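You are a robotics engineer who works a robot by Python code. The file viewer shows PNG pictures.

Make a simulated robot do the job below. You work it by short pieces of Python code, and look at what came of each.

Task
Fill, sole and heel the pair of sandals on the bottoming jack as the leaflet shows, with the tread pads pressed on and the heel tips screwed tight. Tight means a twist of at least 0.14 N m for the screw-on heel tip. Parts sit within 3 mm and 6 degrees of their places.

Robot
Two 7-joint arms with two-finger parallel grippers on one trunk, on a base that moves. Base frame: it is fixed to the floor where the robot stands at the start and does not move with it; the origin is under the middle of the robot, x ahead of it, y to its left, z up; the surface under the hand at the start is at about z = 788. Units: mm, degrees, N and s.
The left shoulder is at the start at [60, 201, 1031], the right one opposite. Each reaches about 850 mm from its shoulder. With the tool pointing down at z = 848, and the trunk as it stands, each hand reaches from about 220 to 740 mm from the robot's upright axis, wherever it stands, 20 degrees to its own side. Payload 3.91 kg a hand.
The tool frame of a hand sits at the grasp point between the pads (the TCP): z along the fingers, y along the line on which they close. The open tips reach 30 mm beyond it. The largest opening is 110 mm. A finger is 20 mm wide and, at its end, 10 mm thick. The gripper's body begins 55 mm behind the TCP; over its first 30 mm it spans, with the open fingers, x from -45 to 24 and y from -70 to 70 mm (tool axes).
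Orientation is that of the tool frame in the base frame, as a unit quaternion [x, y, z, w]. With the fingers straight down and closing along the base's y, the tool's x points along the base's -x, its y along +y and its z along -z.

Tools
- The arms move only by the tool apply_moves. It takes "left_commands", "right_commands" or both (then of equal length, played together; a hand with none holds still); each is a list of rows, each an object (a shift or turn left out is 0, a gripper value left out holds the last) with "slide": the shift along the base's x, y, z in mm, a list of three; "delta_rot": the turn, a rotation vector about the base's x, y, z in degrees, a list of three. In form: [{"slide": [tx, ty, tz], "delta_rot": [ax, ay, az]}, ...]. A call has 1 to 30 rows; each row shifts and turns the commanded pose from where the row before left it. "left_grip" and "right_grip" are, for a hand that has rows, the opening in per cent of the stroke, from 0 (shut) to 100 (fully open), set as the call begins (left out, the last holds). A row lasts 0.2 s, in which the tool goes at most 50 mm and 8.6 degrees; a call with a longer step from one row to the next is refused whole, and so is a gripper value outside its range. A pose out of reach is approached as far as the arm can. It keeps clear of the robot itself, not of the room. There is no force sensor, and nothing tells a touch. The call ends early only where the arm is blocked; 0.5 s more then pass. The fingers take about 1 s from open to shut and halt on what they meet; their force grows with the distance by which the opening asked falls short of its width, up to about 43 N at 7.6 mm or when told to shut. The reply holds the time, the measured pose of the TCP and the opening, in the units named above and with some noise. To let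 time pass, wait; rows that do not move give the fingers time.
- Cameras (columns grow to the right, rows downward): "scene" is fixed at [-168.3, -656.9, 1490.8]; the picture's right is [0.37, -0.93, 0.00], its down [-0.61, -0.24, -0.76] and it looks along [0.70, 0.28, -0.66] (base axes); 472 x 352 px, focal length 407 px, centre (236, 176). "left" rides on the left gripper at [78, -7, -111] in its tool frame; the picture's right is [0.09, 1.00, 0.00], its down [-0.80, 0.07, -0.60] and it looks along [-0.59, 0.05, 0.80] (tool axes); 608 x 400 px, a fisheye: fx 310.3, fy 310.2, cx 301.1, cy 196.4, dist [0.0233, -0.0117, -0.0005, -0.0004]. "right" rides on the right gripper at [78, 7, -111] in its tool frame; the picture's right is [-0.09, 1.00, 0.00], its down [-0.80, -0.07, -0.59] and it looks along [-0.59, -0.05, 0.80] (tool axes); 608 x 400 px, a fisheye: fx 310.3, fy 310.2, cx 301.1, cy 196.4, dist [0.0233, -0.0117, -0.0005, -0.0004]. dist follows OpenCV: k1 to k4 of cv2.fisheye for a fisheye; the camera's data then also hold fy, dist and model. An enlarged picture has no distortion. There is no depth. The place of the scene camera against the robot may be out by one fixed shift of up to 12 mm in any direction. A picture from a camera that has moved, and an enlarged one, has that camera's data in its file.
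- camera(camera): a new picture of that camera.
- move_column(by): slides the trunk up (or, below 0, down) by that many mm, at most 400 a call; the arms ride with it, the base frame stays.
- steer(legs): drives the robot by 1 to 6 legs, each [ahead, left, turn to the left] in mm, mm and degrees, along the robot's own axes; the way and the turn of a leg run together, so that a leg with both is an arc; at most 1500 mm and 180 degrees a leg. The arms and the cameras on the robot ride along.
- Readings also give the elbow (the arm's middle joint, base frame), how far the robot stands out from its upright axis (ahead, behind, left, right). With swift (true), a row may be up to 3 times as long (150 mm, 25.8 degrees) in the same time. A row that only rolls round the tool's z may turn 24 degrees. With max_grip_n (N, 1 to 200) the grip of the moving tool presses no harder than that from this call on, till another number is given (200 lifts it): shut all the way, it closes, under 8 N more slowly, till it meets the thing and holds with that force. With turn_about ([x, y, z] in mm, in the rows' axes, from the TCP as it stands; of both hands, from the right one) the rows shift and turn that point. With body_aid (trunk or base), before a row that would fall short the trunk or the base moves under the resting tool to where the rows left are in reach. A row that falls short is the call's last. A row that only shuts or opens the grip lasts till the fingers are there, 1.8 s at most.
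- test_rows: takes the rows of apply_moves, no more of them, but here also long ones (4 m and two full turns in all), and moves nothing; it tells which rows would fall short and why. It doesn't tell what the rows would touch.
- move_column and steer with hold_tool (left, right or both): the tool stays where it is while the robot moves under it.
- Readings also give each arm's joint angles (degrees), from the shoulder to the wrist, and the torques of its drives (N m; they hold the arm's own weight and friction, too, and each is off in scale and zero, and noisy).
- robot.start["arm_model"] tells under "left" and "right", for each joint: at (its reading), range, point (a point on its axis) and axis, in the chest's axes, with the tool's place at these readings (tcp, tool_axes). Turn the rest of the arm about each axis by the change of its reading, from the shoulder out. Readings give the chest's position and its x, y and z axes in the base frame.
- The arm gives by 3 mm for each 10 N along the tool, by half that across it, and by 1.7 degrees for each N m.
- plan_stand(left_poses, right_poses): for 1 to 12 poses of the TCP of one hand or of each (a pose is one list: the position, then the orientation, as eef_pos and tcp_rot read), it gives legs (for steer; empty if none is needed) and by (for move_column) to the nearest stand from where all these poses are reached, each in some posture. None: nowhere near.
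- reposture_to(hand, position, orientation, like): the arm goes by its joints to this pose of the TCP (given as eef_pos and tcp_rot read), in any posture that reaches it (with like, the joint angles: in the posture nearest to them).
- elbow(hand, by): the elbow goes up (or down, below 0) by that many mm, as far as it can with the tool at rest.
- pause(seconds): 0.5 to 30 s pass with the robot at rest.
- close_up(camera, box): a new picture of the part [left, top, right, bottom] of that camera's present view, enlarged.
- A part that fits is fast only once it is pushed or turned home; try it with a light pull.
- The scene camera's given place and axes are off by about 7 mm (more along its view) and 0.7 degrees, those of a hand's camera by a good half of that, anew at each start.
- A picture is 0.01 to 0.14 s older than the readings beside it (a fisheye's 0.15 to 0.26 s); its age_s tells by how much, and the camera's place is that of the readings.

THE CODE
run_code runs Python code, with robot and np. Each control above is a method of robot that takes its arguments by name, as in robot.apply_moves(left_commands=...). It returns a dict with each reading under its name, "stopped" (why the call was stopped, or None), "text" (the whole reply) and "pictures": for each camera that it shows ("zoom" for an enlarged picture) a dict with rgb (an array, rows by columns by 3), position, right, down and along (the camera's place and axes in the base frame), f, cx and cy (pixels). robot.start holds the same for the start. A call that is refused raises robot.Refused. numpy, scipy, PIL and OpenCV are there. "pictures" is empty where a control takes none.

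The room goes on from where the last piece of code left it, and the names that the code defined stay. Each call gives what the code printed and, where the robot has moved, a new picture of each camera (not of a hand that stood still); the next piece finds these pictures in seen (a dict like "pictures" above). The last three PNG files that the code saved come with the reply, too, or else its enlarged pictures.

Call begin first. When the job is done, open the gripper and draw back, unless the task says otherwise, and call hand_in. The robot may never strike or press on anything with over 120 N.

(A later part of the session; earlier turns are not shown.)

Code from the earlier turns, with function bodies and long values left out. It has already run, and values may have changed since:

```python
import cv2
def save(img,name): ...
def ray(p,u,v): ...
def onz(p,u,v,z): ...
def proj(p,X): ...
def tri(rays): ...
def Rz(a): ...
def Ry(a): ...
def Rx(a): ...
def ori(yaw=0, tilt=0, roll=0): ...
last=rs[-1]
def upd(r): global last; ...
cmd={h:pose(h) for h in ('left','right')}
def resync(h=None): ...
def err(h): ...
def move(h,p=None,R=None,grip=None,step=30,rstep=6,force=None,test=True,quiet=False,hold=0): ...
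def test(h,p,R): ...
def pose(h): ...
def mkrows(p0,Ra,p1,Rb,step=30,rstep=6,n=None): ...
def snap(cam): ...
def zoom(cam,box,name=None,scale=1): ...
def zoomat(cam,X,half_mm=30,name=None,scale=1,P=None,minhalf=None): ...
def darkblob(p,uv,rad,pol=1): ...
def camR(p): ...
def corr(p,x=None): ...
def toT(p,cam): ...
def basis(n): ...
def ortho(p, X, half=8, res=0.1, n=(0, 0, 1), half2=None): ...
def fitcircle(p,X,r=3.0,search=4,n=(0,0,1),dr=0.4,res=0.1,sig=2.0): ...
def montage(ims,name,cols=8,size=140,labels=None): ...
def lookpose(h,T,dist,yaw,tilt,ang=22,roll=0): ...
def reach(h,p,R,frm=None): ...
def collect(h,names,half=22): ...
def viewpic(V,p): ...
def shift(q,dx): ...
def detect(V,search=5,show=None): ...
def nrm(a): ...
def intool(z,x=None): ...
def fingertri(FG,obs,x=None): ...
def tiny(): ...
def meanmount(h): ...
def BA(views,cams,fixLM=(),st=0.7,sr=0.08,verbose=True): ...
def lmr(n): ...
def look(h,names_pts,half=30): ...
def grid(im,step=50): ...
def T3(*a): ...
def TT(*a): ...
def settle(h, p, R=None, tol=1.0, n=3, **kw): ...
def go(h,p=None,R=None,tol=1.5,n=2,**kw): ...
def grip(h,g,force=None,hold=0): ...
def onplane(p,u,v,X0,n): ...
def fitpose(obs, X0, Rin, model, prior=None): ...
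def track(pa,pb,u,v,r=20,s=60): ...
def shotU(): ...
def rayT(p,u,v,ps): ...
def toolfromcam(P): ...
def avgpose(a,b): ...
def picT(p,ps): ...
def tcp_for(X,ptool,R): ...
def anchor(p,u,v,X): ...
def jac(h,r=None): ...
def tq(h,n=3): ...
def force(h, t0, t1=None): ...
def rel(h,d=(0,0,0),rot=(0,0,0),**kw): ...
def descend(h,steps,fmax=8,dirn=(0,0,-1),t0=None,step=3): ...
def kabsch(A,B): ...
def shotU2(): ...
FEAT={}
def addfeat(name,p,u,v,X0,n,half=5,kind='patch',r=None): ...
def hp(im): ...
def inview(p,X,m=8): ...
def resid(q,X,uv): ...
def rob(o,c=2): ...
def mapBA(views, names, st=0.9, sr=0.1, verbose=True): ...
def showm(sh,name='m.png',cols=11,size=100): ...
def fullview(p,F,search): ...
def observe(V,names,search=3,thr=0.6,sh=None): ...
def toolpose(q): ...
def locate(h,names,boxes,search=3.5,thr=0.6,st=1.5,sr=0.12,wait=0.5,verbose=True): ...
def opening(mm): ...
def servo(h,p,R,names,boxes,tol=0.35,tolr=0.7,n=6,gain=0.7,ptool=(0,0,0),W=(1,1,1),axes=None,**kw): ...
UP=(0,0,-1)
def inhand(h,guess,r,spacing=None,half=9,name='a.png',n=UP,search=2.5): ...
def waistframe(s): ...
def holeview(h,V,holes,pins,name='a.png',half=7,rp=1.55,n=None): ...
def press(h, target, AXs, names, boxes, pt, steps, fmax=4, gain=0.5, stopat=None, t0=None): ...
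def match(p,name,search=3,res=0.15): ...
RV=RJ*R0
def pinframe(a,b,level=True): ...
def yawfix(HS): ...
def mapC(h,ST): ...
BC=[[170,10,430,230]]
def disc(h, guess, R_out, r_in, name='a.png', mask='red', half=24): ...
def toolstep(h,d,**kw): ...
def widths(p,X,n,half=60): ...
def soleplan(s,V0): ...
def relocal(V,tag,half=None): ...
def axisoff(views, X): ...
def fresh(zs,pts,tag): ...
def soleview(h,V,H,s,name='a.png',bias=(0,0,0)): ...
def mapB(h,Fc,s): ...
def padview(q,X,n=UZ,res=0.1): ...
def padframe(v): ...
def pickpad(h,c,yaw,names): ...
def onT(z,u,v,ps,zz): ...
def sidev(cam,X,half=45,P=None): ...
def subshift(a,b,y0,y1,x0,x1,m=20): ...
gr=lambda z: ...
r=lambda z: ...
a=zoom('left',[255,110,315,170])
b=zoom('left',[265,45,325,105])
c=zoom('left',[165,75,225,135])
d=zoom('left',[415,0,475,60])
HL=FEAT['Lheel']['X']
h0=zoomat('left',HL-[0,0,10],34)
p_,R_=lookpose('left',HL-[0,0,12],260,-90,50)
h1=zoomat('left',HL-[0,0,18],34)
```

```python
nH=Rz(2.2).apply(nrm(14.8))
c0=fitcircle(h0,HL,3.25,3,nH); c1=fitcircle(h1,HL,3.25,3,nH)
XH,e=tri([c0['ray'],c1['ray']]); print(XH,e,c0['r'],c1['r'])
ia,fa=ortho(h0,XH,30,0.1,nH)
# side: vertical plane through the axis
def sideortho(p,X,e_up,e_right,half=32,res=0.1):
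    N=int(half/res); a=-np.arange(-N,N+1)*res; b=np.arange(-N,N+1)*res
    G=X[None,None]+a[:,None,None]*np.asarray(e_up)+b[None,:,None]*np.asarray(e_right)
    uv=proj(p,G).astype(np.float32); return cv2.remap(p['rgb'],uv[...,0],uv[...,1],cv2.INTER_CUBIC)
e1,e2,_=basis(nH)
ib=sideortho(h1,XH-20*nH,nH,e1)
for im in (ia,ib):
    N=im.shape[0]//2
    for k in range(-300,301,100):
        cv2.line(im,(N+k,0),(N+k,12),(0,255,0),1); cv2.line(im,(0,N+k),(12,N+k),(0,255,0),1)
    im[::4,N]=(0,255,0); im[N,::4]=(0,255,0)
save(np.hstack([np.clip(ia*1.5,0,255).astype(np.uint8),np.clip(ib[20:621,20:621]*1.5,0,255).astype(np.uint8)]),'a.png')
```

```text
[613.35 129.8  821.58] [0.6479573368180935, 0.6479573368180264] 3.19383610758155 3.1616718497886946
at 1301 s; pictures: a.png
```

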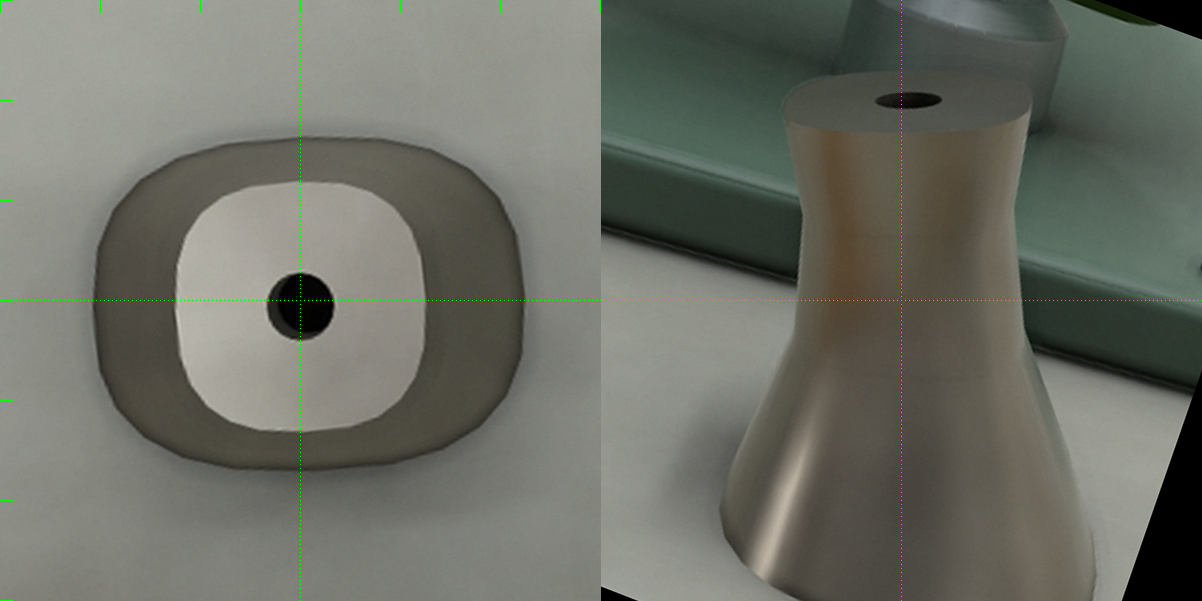

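```python
go('left',cmd['left'][0]+[0,10,90],cmd['left'][1]); 
RgH=ori(2.2,14.8); zt=RgH.apply([0,0,1]); print(zt,-nH)
XH=np.array([613.4,129.8,821.3])
go('left',(600,200,1000),ori(-40,25),grip=opening(45)); go('left',XH-zt*150,RgH)
go('left',XH-zt*50,RgH,step=20); upd(robot.pause(seconds=0.6))
def heelhole(h,zg,name='a.png'):
    P=intool(snap(h)); X=np.array([0,0,zg]); z=intool(zoomat(h,X,22,P=P))
    c=fitcircle(z,X,3.25,4,UP,dr=0.2,res=0.06); im,f=ortho(z,X,22,0.08,UP); im[::4,im.shape[1]//2]=(0,255,0); im[im.shape[0]//2,::4]=(0,255,0)
    save(np.clip(im*1.4,0,255).astype(np.uint8),name); print('hole',c['X'],c['r'],c['q']); return c
ps=pose('left'); print(ps[1].inv().apply(XH-ps[0])); c=heelhole('left',ps[1].inv().apply(XH-ps[0])[2])
```

```text
left settled [620.49 249.91 968.1 ] err [-0.11 -1.69  0.23] [-0.25 -0.39  0.07]
[ 0.26  0.01 -0.97] [ 0.26  0.01 -0.97]
left settled [ 600.99  200.12 1000.3 ] err [0.99 0.12 0.3 ] [ 0.08  0.09 -0.29]
left settled [575.25 129.26 965.3 ] err [ 0.14  0.93 -1.02] [ 0.2   0.02 -0.1 ]
left settled [601.34 131.04 869.8 ] err [0.7  1.73 0.16] [-0.05 -0.14  0.22]
[ 0.91 -1.68 49.99]
hole [ 0.89 -1.66 49.99] 3.283665941979216 1.0
at 1312 s; pictures: scene, left, a.png
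```

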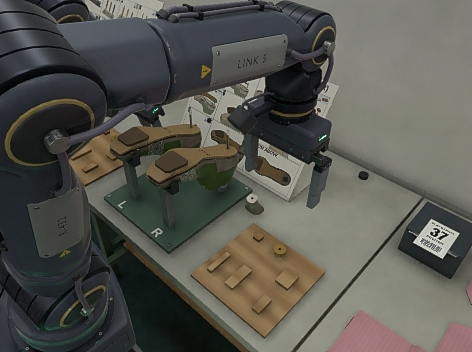

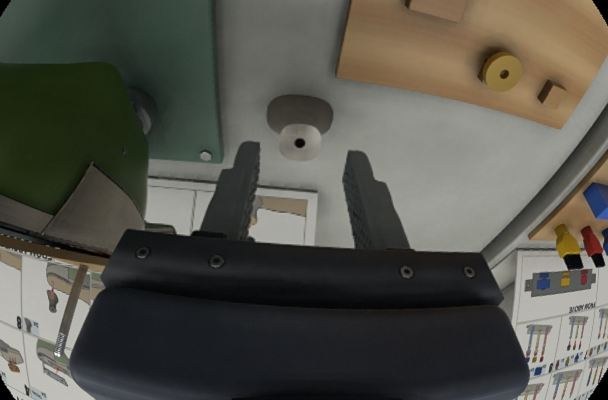

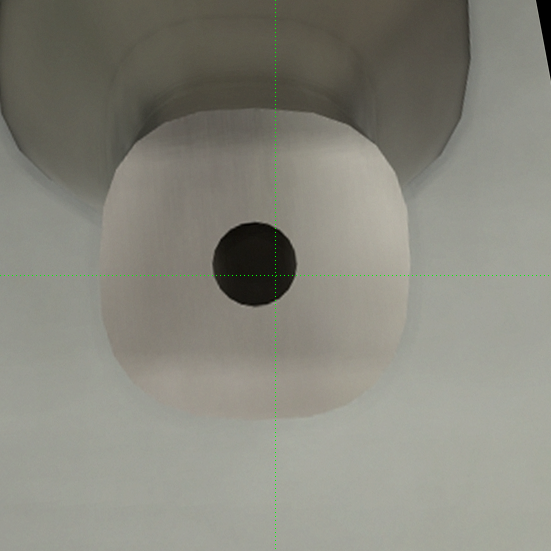

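```python
def centre(h,X,zg,fn,tol=0.5,n=5):
    for i in range(n):
        upd(robot.pause(seconds=0.5)); ps=pose(h); zz=ps[1].inv().apply(X-ps[0])[2]; c=fn(h,zz); e=c['X']-[0,0,zg]
        if np.abs(e[:2]).max()<tol and abs(e[2])<1.0: return c
        rel(h,ps[1].apply(e*0.7),step=3)
    return c
toolstep('left',[0.7,-1.3,18]); toolstep('left',[0,0,17]) if False else rel('left',zt*17,step=5)
c=centre('left',XH,15,heelhole)
```

```text
hole [ 0.6   0.73 15.82] 3.3074216989364142 1.0
hole [ 0.73 -0.21 14.53] 3.286214102424693 1.0
hole [-0.42 -0.46 15.33] 3.2894069388358136 1.0
at 1317 s; pictures: scene, left, a.png
```

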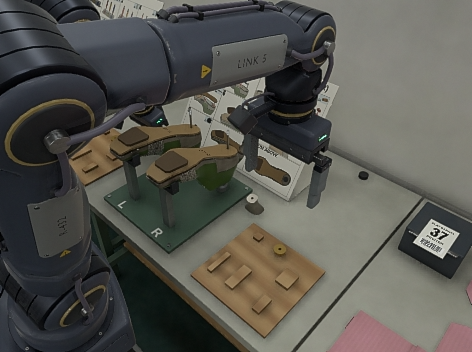

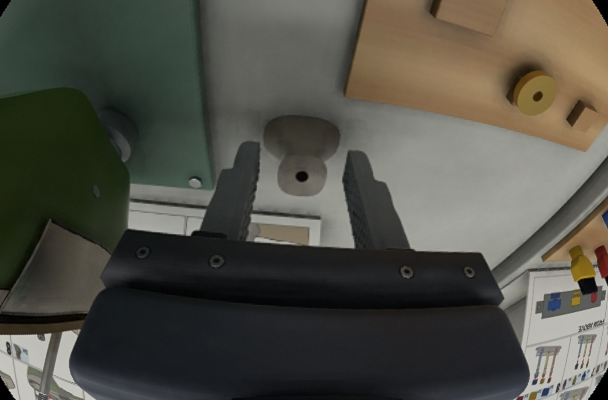

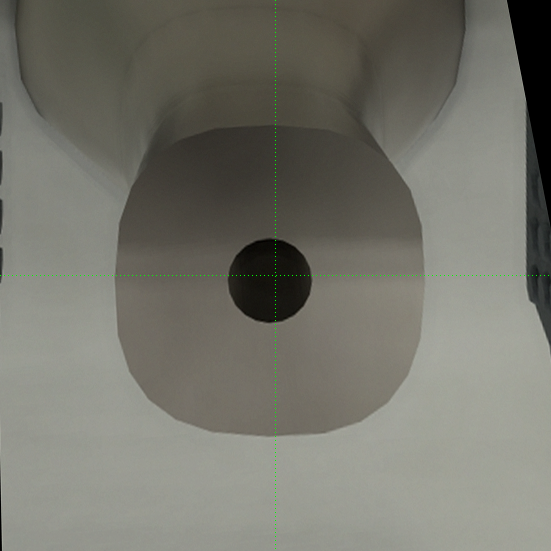

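```python
zA=zoom('left',[240,100,360,220])
grip('left',0,force=25,hold=3)
rel('left',(0,0,30),step=5); upd(robot.pause(seconds=0.6))
zB=zoom('left',[240,100,360,220])
c=heelhole('left',15.3,'b.png')
save(np.hstack([zA['rgb'],zB['rgb']]),'a.png'); print(last['left_gripper_width'])
```

```text
left grip -> 24.0 None err [-0.58  1.1   0.24] [0.11 0.13 0.36]
hole [-1.29 -0.1  15.3 ] 3.3215705094461985 1.0
24.0
at 1321 s; pictures: scene, left, b.png, a.png
```

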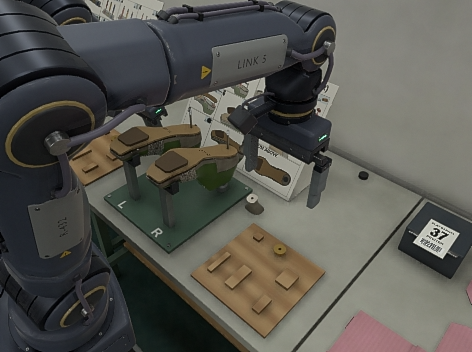

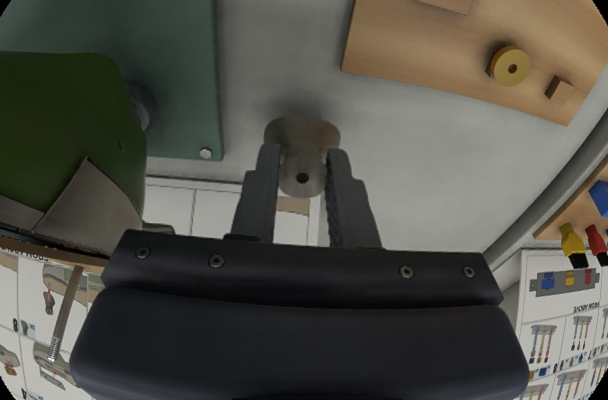

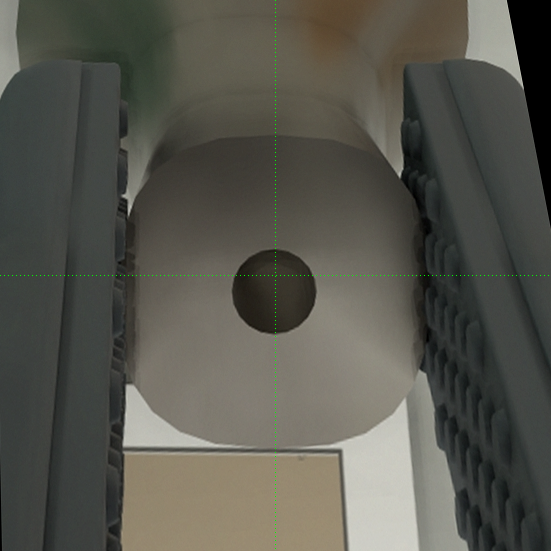

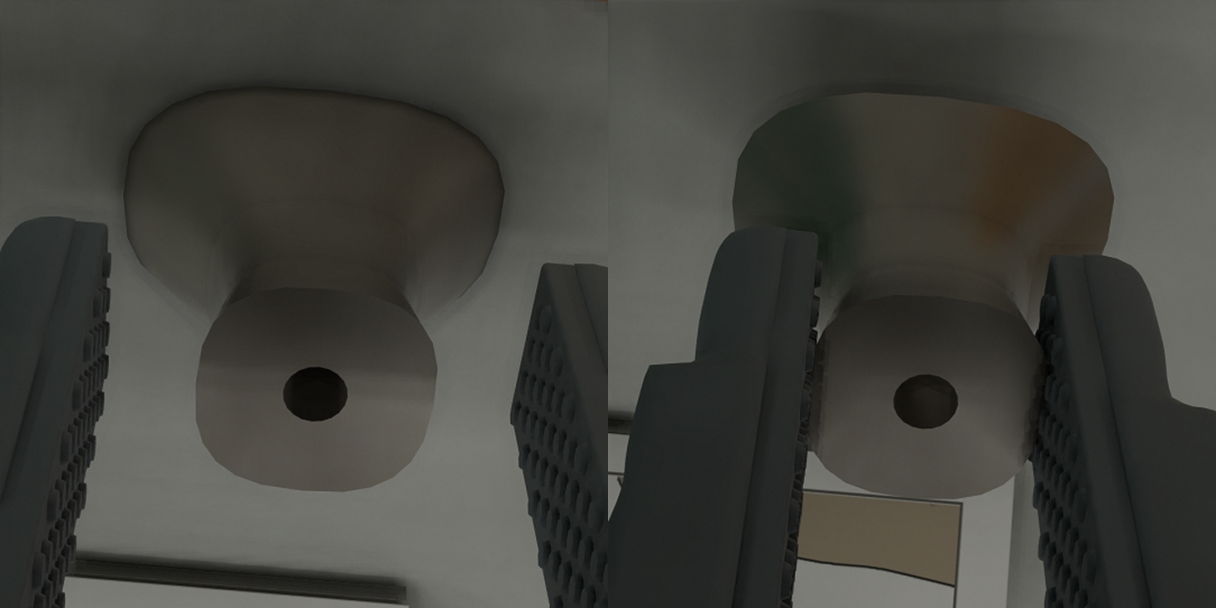

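```python
STL=FEAT['Lst']['X'].copy(); STR=FEAT['Rst']['X'].copy(); print(STL,STR,BC)
phL=np.array([-1.25,-0.1,57.5])
go('left',(590,130,1060),RgH); go('left',tcp_for(STL+[0,0,45],phL,RV),RV)
p_,R_=lookpose('right',STL+[0,0,5],270,97,42); print(p_,reach('right',p_,R_)[0])
go('right',p_+[-20,-80,70],ori(50,20)); go('right',p_+[0,-20,30],R_); go('right',p_,R_,step=15)
go('left',tcp_for(STL+[0,0,12],phL,RV),RV,step=10)
NLh=['Ll2','Ll3','Ll4','Ll5','Ll6','Ll7','Ll8','Ljc']
V=locate('left',NLh,BC)
zs=zoomat('right',STL+[0,0,5],62); zc=zoomat('scene',STL+[0,0,5],62)
save(np.hstack([cv2.rotate(zs['rgb'],cv2.ROTATE_180),V['z'][0]['rgb'][:608] if V['z'][0]['rgb'].shape[0]>=608 else np.pad(V['z'][0]['rgb'],((0,608-V['z'][0]['rgb'].shape[0]),(0,0),(0,0)))]),'a.png'); save(zc['rgb'],'b.png')
```

```text
[643.46  13.03 956.94] [ 647.78 -116.36  956.87] [[170, 10, 430, 230]]
left settled [ 590.61  130.83 1059.  ] err [ 0.61  0.83 -1.  ] [0.11 0.13 0.36]
left settled [ 643.18   14.82 1059.7 ] err [0.97 1.72 0.26] [0.06 0.25 0.09]
[ 663.87  -95.73 1050.  ] True
right settled [ 644.33 -174.54 1119.6 ] err [ 0.46  1.19 -0.4 ] [-0.06  0.2   0.01]
right settled [ 663.75 -115.91 1081.  ] err [-0.12 -0.18  1.  ] [ 0.25  0.04 -0.19]
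right settled [ 663.22  -95.47 1049.9 ] err [-0.65  0.26 -0.1 ] [ 0.03 -0.12 -0.15]
left settled [ 641.84   13.61 1027.  ] err [-0.37  0.52  0.56] [ 0.25 -0.06 -0.02]
  loc [ 642.49   13.98 1027.39] dx [-0.69 -0.59  0.61 -0.03  0.02  0.06] sd [0.58 0.51 0.29] {'Ll2': 0.01, 'Ll3': 0.01, 'Ll4': 0.01, 'Ll7': 0.02, 'Ll8': 0.01, 'Ljc': 0.02}
at 1337 s; pictures: scene, right, left, a.png, b.png
```

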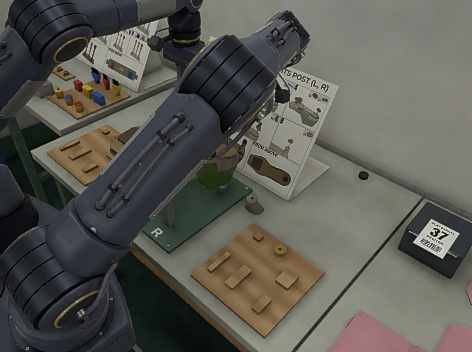

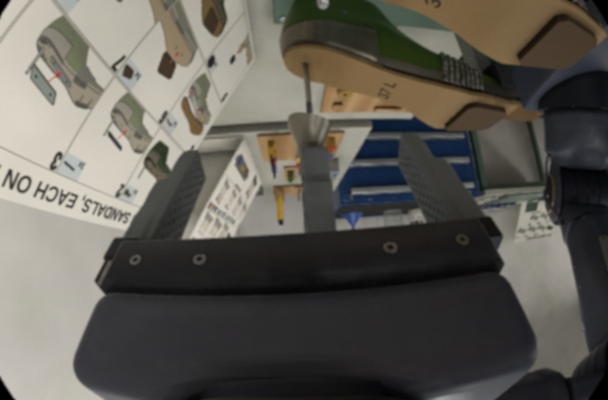

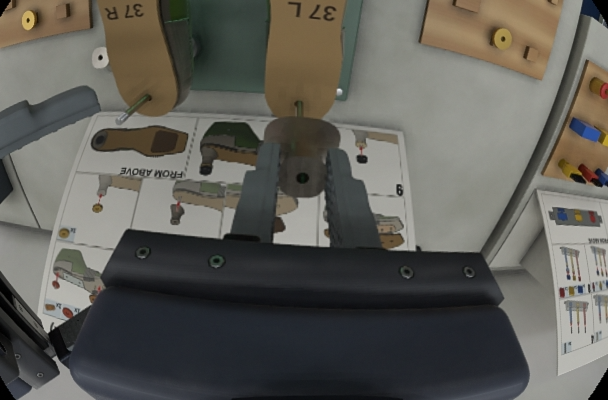

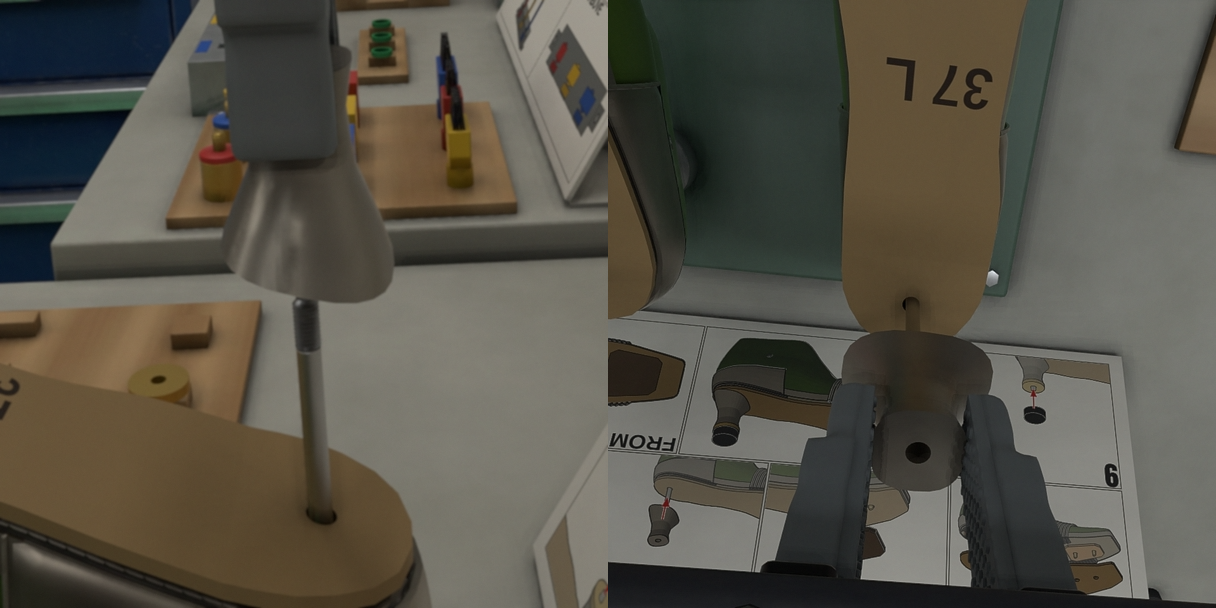

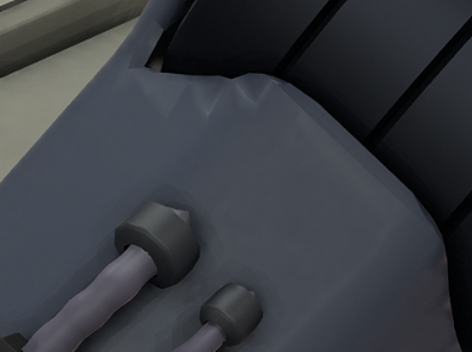

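```python
def sideview(cam,X,half=45,res=0.15,zh=55,P=None,gain=1.3):
    z=zoomat(cam,X,zh,P=P); d=X-z['position']; d[2]=0; d/=np.linalg.norm(d); er=np.cross(d,[0,0,1])
    im=sideortho(z,X,[0,0,1],er,half,res); im=np.clip(im*gain,0,255).astype(np.uint8); N=im.shape[0]//2
    im[::4,N]=(0,255,0); im[N,::4]=(0,255,0)
    return im,er,z
def two(obs,hold,X,**kw):
    a,ea,za=sideview(obs,X,**kw); b,eb,zb=sideview(hold,X,**kw); save(np.hstack([a,b]),'a.png'); print('right dirs',ea,eb); return za,zb
two('right','left',STL+[0,0,0])
print(V['tool'][0]+V['tool'][1].apply(phL)-STL)
```

```text
right dirs [ 0.99  0.12 -0.  ] [ 0.14 -0.99  0.  ]
[ 0.34  1.2  12.95]
at 1337 s; pictures: a.png
```

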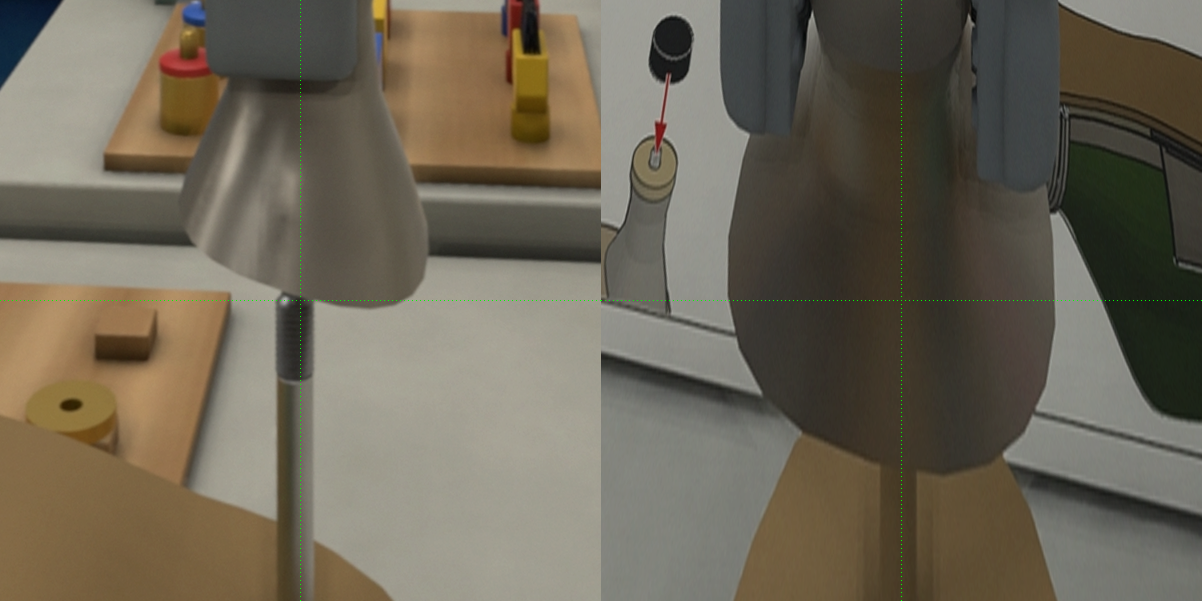

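```python
TH=STL+[-0.9,0.1,0]
rel('left',(-1,-1,-9),step=3)
V=servo('left',TH+[0,0,3],RV,NLh,BC,ptool=phL,tol=0.4,W=(1,1,0.4)); print(V['e'])
two('right','left',STL+[0,0,0]);
```

```text
servo 0 e [-0.38 -0.75 -2.75] er [-0.31  0.06  0.01] n 6 res 0.04
  servo 1 e [-0.17 -0.01 -0.23] er [-0.33 -0.02 -0.  ] n 6 res 0.03
{'Ll2': 0.02, 'Ll3': 0.02, 'Ll4': 0.03, 'Ll7': 0.02, 'Ll8': 0.02, 'Ljc': 0.02}
right dirs [ 0.99  0.12 -0.  ] [ 0.16 -0.99  0.  ]
at 1340 s; pictures: scene, left, a.png
```

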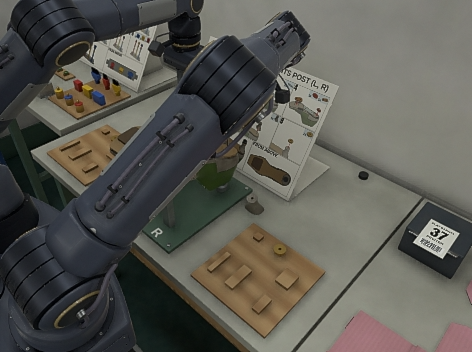

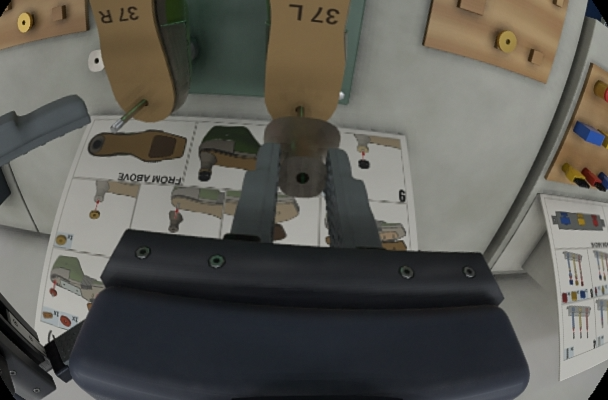

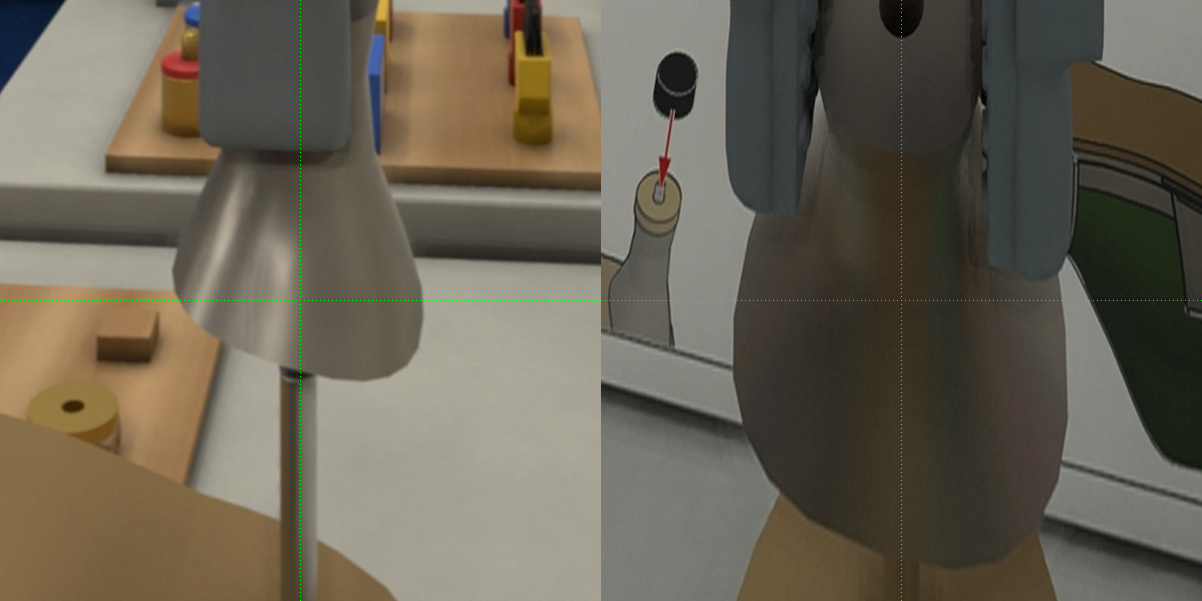

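```python
t0=np.array(last['left_joint torques'])
V=press('left',TH,np.eye(3),NLh,BC,phL,[1.5,1.5,1.5,2,2,3,4,4,4,4,4,4],fmax=2.5,t0=t0,gain=0.4)
two('right','left',STL+[0,0,-20]);
```

```text
step 1.5 at [-0.34 -0.44  2.38] F [0.   0.05 0.21] n 6 res 0.04
  step 1.5 at [ 0.01 -0.33  0.5 ] F [-0.01  0.05  0.22] n 6 res 0.02
  step 1.5 at [-0.46  0.45 -1.3 ] F [0.04 0.04 0.16] n 6 res 0.04
  step 2 at [ 0.28  0.52 -3.78] F [-1.04 -0.25  0.31] n 6 res 0.03
  step 2 at [ 0.17 -0.78 -5.79] F [-1.6   0.11  0.29] n 6 res 0.04
  step 3 at [-0.06  0.16 -9.05] F [0.06 0.02 0.01] n 6 res 0.04
  step 4 at [ -0.82   1.28 -12.55] F [ 0.15 -0.66 -0.25] n 6 res 0.03
  step 4 at [  0.16   0.47 -16.62] F [-0.5  -0.02  0.1 ] n 6 res 0.03
  step 4 at [  0.27   0.53 -20.9 ] F [-1.59 -0.12  0.15] n 6 res 0.01
  step 4 at [  0.29  -0.19 -24.69] F [-0.57 -0.03  0.14] n 6 res 0.05
  step 4 at [ -0.06   1.31 -27.8 ] F [ 0.3  -0.77  0.09] n 6 res 0.03
  step 4 at [ -0.47  -0.83 -32.03] F [ 0.44  0.53 -0.3 ] n 6 res 0.11
right dirs [ 0.99  0.12 -0.  ] [ 0.15 -0.99  0.  ]
at 1355 s; pictures: scene, left, a.png
```

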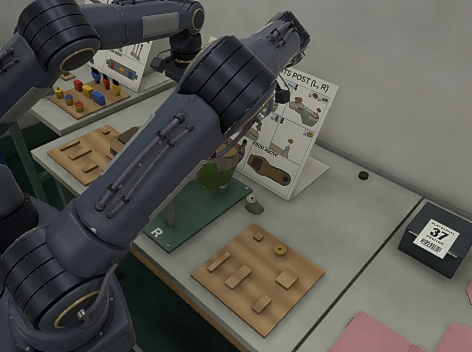

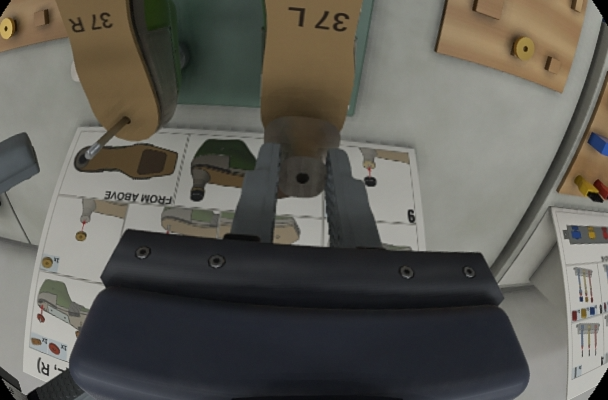

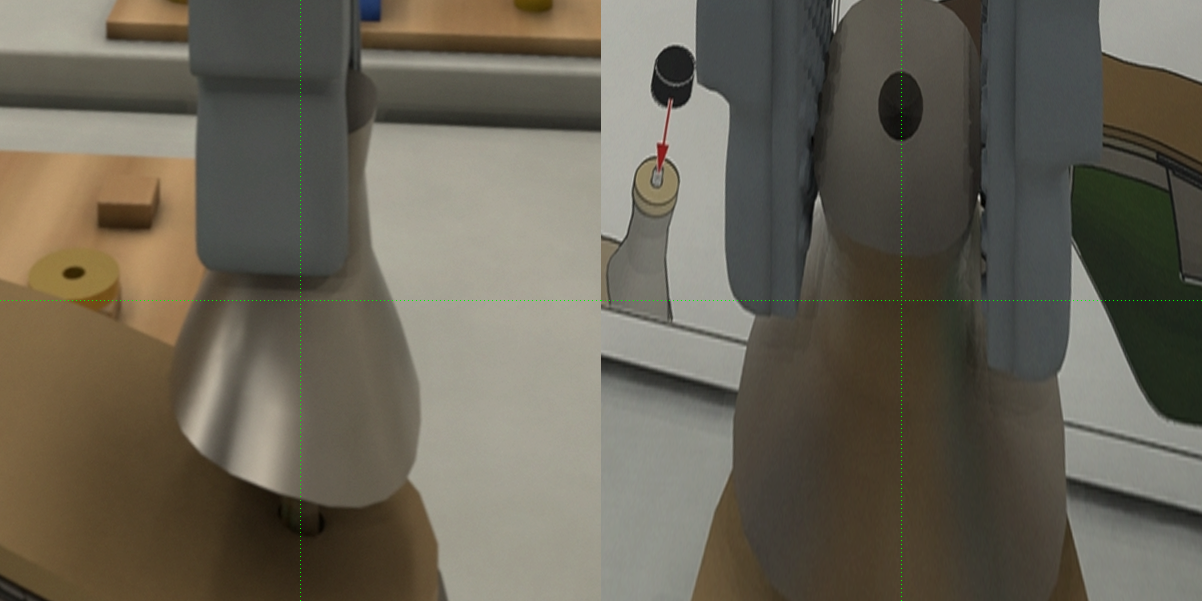

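```python
V=press('left',TH,np.eye(3),NLh,BC,phL,[4,4,4,3,2,1.5,1.5,1,1,1,1,1,1],fmax=2.5,t0=t0,gain=0.3)
two('right','left',STL+[0,0,-25]);
```

```text
step 4 at [ -0.35  -1.11 -35.9 ] F [ 0.36  0.39 -0.32] n 6 res 0.03
  step 4 at [ -0.49  -0.71 -40.13] F [ 0.66  0.41 -0.49] n 6 res 0.04
  step 4 at [  0.18  -0.48 -43.69] F [-0.5   0.18  0.83] n 6 res 0.05
  step 3 at [  0.41  -0.14 -47.3 ] F [-1.55 -0.19 -0.03] n 6 res 0.05
  step 2 at [  0.43   0.06 -49.24] F [-1.57 -0.19  0.04] n 6 res 0.05
  step 1.5 at [  0.77   0.84 -49.97] F [-2.06 -0.33 -0.35] n 6 res 0.07
  step 1.5 at [  0.39  -0.01 -52.07] F [ 0.11 -0.06 -0.37] n 6 res 0.07
  step 1 at [  0.67   0.09 -52.64] F [-0.31  0.03  2.54] n 6 res 0.06
right dirs [ 0.99  0.12 -0.  ] [ 0.15 -0.99  0.  ]
at 1364 s; pictures: scene, left, a.png
```

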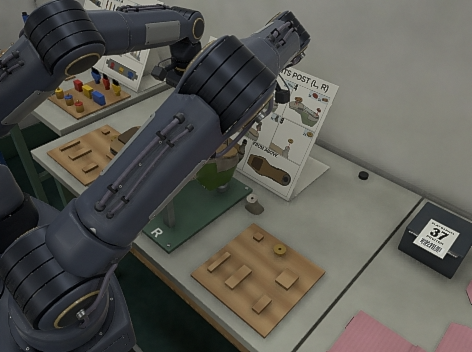

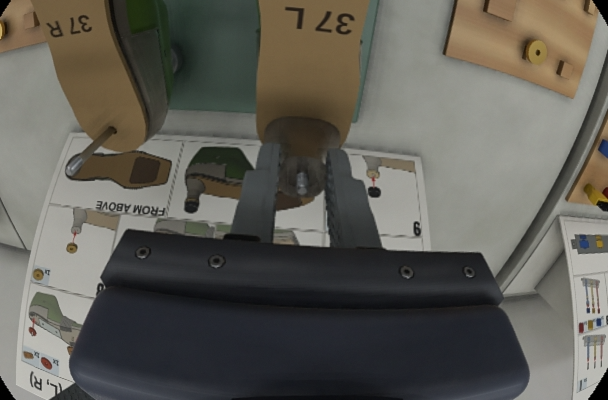

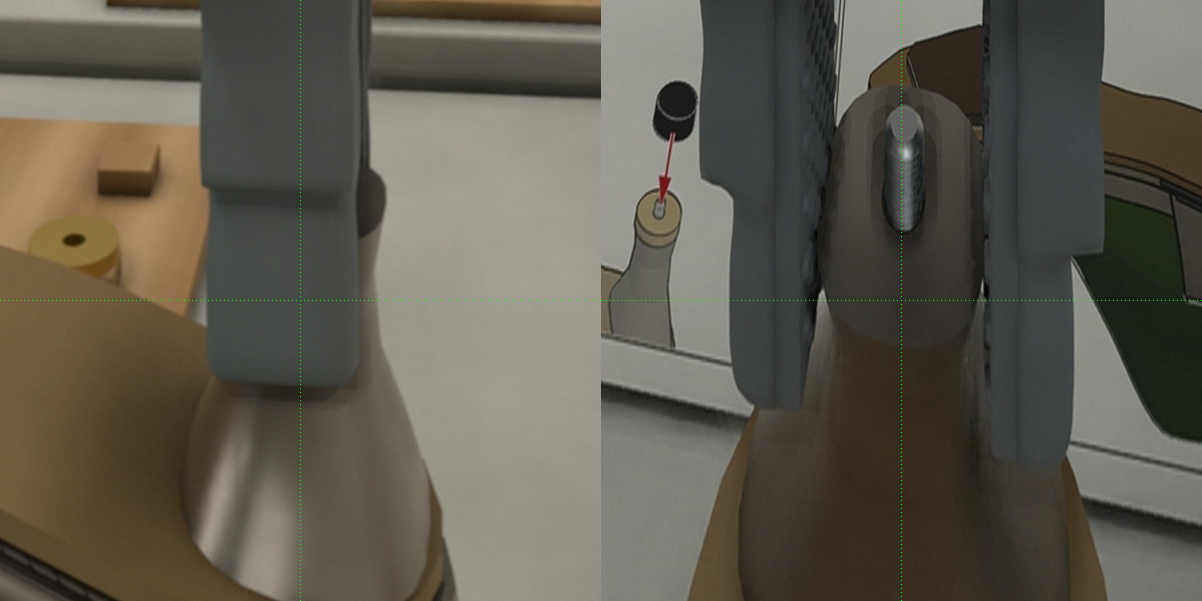

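```python
V=press('left',TH,np.eye(3),NLh,BC,phL,[1,1],fmax=5,t0=t0,gain=0.0)
rel('left',(0,0,1.2),step=2)
grip('left',opening(45),hold=2)
rel('left',(0,0,55),step=6); upd(robot.pause(seconds=0.6))
two('right','left',STL+[0,0,-25]);
```

```text
step 1 at [  0.84   0.19 -52.65] F [ 2.11 -0.31  3.98] n 6 res 0.05
  step 1 at [  0.83   0.2  -52.65] F [ 2.24 -0.2   3.95] n 6 res 0.05
left grip -> 44.5 None err [-0.01  2.11  2.09] [ 0.02 -0.11 -0.02]
right dirs [ 0.99  0.12 -0.  ] [ 0.15 -0.99  0.  ]
at 1371 s; pictures: scene, left, a.png
```

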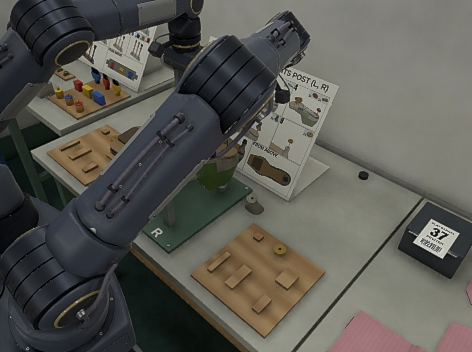

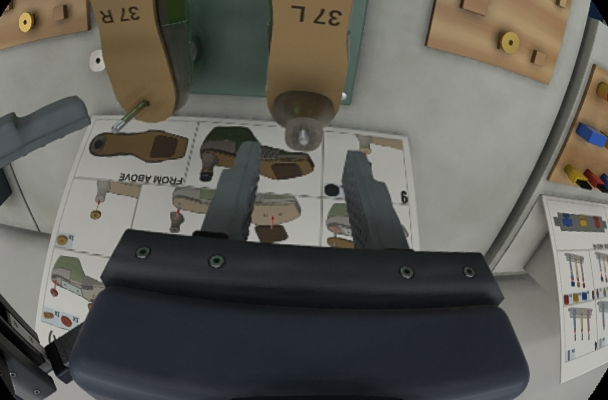

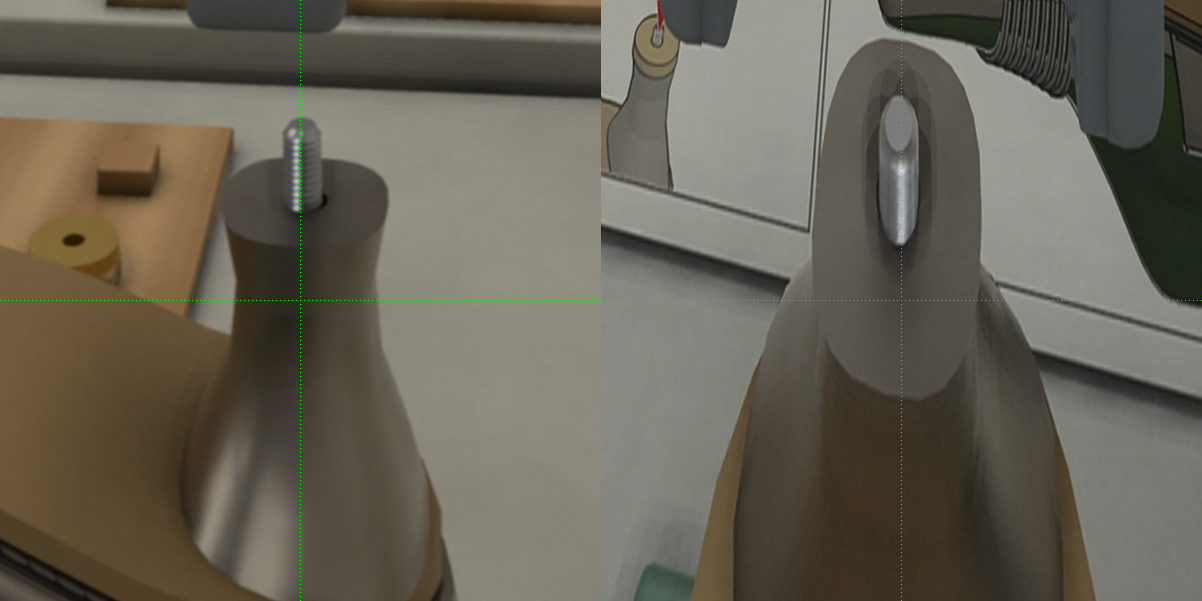

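```python
go('left',(620,40,1100),RV); go('left',(520,200,1100),RV)
HR=FEAT['Rheel']['X'].copy()
go('right',cmd['right'][0]+[-10,-60,50],cmd['right'][1]); go('right',(615,-225,1080),RV,grip=opening(60))
upd(robot.pause(seconds=0.6))
g0=zoomat('right',HR-[0,0,10],34)
p_,R_=lookpose('right',HR-[0,0,12],260,90,50); print(p_,reach('right',p_,R_)[0])
go('right',(620,-320,1000),ori(45,20)); go('right',p_+[0,-10,60],R_); go('right',p_,R_,step=12)
upd(robot.pause(seconds=0.6))
g1=zoomat('right',HR-[0,0,18],34)
c0=fitcircle(g0,HR,3.25,3,nH); c1=fitcircle(g1,HR,3.25,3,nH)
XHR,e=tri([c0['ray'],c1['ray']]); print(XHR,e,c0['r'],c1['r'],g0['position'])
ia,fa=ortho(g0,XHR,30,0.1,nH); ib=sideortho(g1,XHR-20*nH,nH,e1)
for im in (ia,ib):
    N=im.shape[0]//2; im[::4,N]=(0,255,0); im[N,::4]=(0,255,0)
save(np.hstack([np.clip(ia*1.5,0,255).astype(np.uint8),np.clip(ib[20:621,20:621]*1.5,0,255).astype(np.uint8)]),'a.png')
```

```text
left settled [ 620.9    40.03 1100.8 ] err [0.9  0.03 0.8 ] [ 0.02 -0.11 -0.02]
left settled [ 520.4   201.19 1099.5 ] err [ 0.4   1.19 -0.5 ] [ 0.22  0.05 -0.02]
right settled [ 653.58 -155.26 1099.4 ] err [-0.29  0.47 -0.6 ] [-0.04  0.02  0.35]
right settled [ 615.05 -225.54 1080.  ] err [ 0.05 -0.54 -0.  ] [-0.11 -0.02 -0.02]
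[ 636.15 -328.54  876.13] True
right settled [ 620.13 -320.25  999.1 ] err [ 0.13 -0.25 -0.9 ] [ 0.09  0.1  -0.09]
right settled [ 636.48 -337.09  934.5 ] err [ 0.33  1.45 -1.63] [-0.2   0.   -0.08]
right settled [ 636.32 -328.83  876.2 ] err [ 0.17 -0.29  0.07] [-0.11  0.13 -0.12]
[ 629.59 -217.29  820.59] [0.4414655346545519, 0.4414655346543638] 2.7188731153269026 2.85 [ 533.8  -220.1  1197.63]
at 1391 s; pictures: scene, right, left, a.png
```

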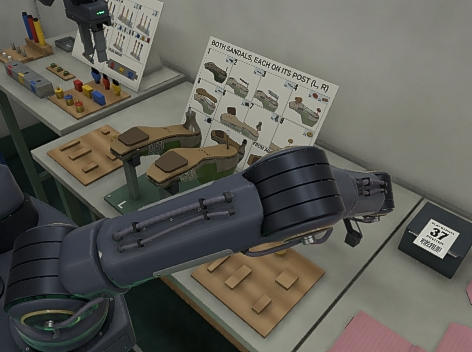

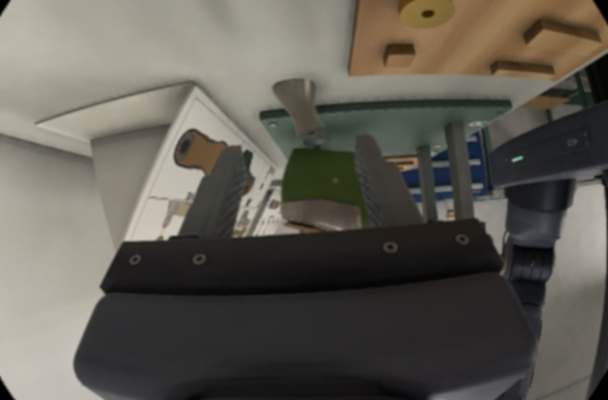

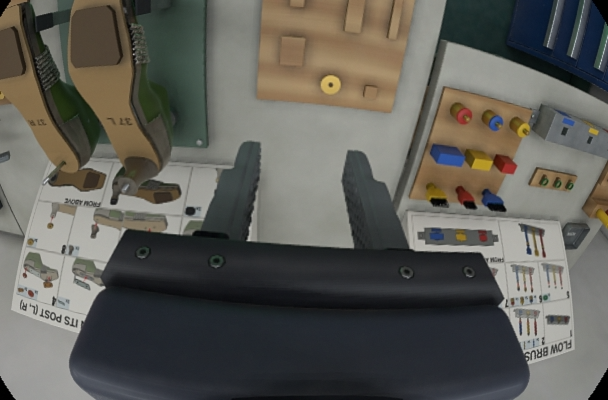

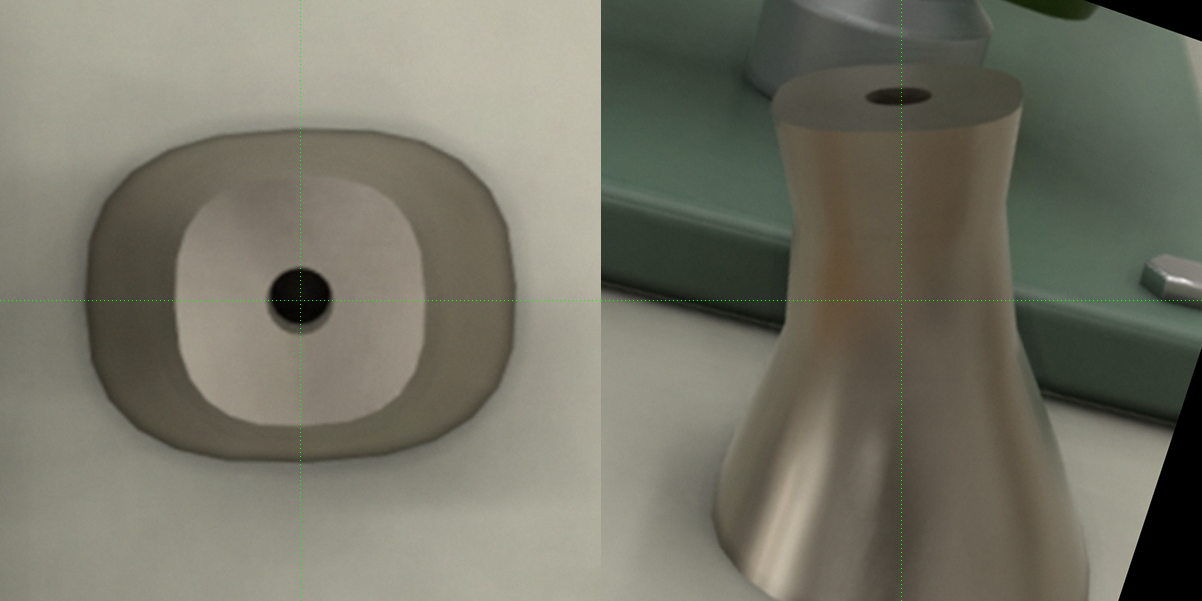

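```python
go('right',cmd['right'][0]+[0,-10,90],cmd['right'][1]); 
RgR=ori(2.0,15.1); zt=RgR.apply([0,0,1])
XHR=np.array([629.4,-217.2,820.6])
go('right',(610,-290,1000),ori(40,25),grip=opening(45)); go('right',XHR-zt*150,RgR)
go('right',XHR-zt*50,RgR,step=20); upd(robot.pause(seconds=0.6))
ps=pose('right'); print(ps[1].inv().apply(XHR-ps[0])); c=heelhole('right',ps[1].inv().apply(XHR-ps[0])[2])
assert np.abs(c['X'][:2]).max()<3
toolstep('right',[0.8*c['X'][0],0.8*c['X'][1],18]); rel('right',zt*17,step=5)
c=centre('right',XHR,15,heelhole)
```

```text
right settled [ 636.92 -338.42  966.  ] err [ 0.77  0.11 -0.13] [0.05 0.09 0.03]
right settled [ 609.16 -291.02 1000.1 ] err [-0.84 -1.02  0.1 ] [ 0.2  -0.02 -0.25]
right settled [ 588.65 -218.68  965.3 ] err [-1.7  -0.12 -0.12] [-0.07  0.01 -0.19]
right settled [ 616.56 -216.59  868.  ] err [ 0.18  1.06 -0.87] [-0.07  0.01 -0.19]
[-0.27 -1.04 49.58]
hole [ 0.41 -0.94 49.58] 3.337712352909521 1.0
hole [ 0.19 -1.14 15.23] 3.3389869562831485 1.0
hole [ 0.54  0.24 14.57] 3.3455378149828343 1.0
hole [ 0.11  0.2  14.91] 3.347390096934566 1.0
at 1405 s; pictures: scene, right, a.png
```

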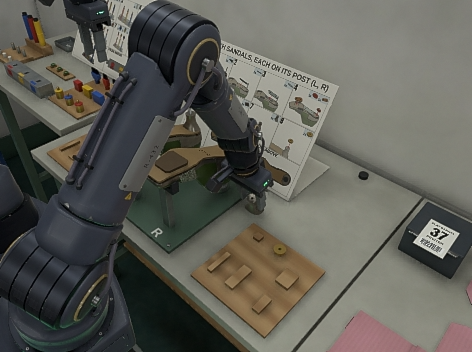

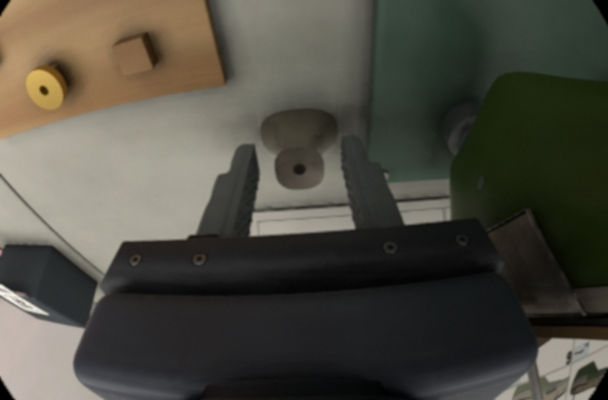

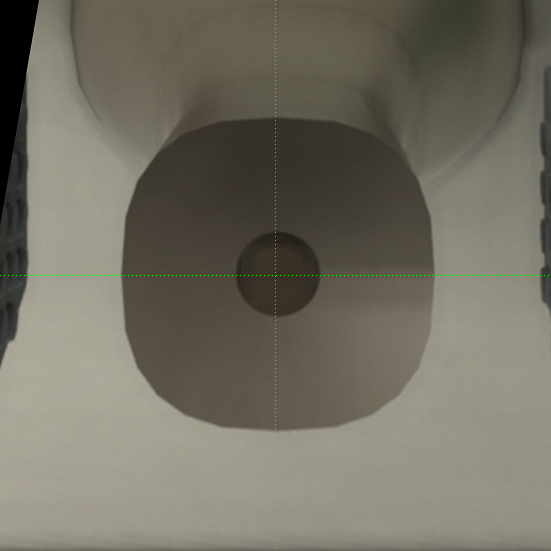

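```python
zA=zoom('right',[240,100,360,220])
grip('right',0,force=25,hold=3)
rel('right',(0,0,8),step=4); rel('right',(0,-12,25),step=6); upd(robot.pause(seconds=0.6))
zB=zoom('right',[240,100,360,220])
c=heelhole('right',15,'b.png')
save(np.hstack([zA['rgb'],zB['rgb']]),'c.png'); print(last['right_gripper_width'])
assert 22<last['right_gripper_width']<26
phR=np.array([c['X'][0],c['X'][1],57.2])
go('right',(605,-232,1060),RgR); go('right',tcp_for(STR+[0,0,45],phR,RV),RV)
p_,R_=lookpose('left',STR+[0,0,5],330,-100,44); print(p_,reach('left',p_,R_)[0])
go('left',p_+[-30,90,60],ori(-50,20),grip=100); go('left',p_+[0,20,30],R_); go('left',p_,R_,step=15)
go('right',tcp_for(STR+[0,0,12],phR,RV),RV,step=10)
NRh=['Rl2','Rl3','Rl4','Rl5','Rl6','Rl7','Rjc']
V=locate('right',NRh,BC); print(V['tool'][0]+V['tool'][1].apply(phR)-STR)
two('left','right',STR);
```

```text
right grip -> 23.8 None err [ 0.83  0.14 -0.3 ] [-0.06  0.26  0.29]
hole [-0.61  0.15 15.  ] 3.3380828563186933 1.0
23.8
right settled [ 605.08 -232.57 1059.4 ] err [ 0.08 -0.57 -0.6 ] [ 0.27  0.08 -0.14]
right settled [ 647.91 -117.36 1058.4 ] err [ 0.73 -0.83 -0.67] [ 0.31  0.18 -0.02]
[ 683.89   48.12 1070.43] True
left settled [ 655.8   138.24 1130.  ] err [ 1.91  0.11 -0.43] [-0.06 -0.29  0.37]
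left settled [ 684.55   66.91 1099.2 ] err [ 0.66 -1.21 -1.23] [ 0.27 -0.02  0.27]
left settled [ 684.19   48.91 1069.4 ] err [ 0.29  0.79 -1.03] [-0.16 -0.39  0.12]
right settled [ 645.4  -117.31 1025.6 ] err [-1.78 -0.78 -0.47] [-0.18 -0.27 -0.02]
  loc [ 646.86 -116.89 1026.11] dx [ 0.52  0.28  0.52 -0.04 -0.04  0.06] sd [0.64 0.59 0.34] {'Rl4': 0.03, 'Rl7': 0.01, 'Rjc': 0.03}
[-0.11 -0.56 12.04]
right dirs [-0.99  0.16  0.  ] [-0.05 -1.    0.  ]
at 1428 s; pictures: scene, right, left, b.png, c.png, a.png
```

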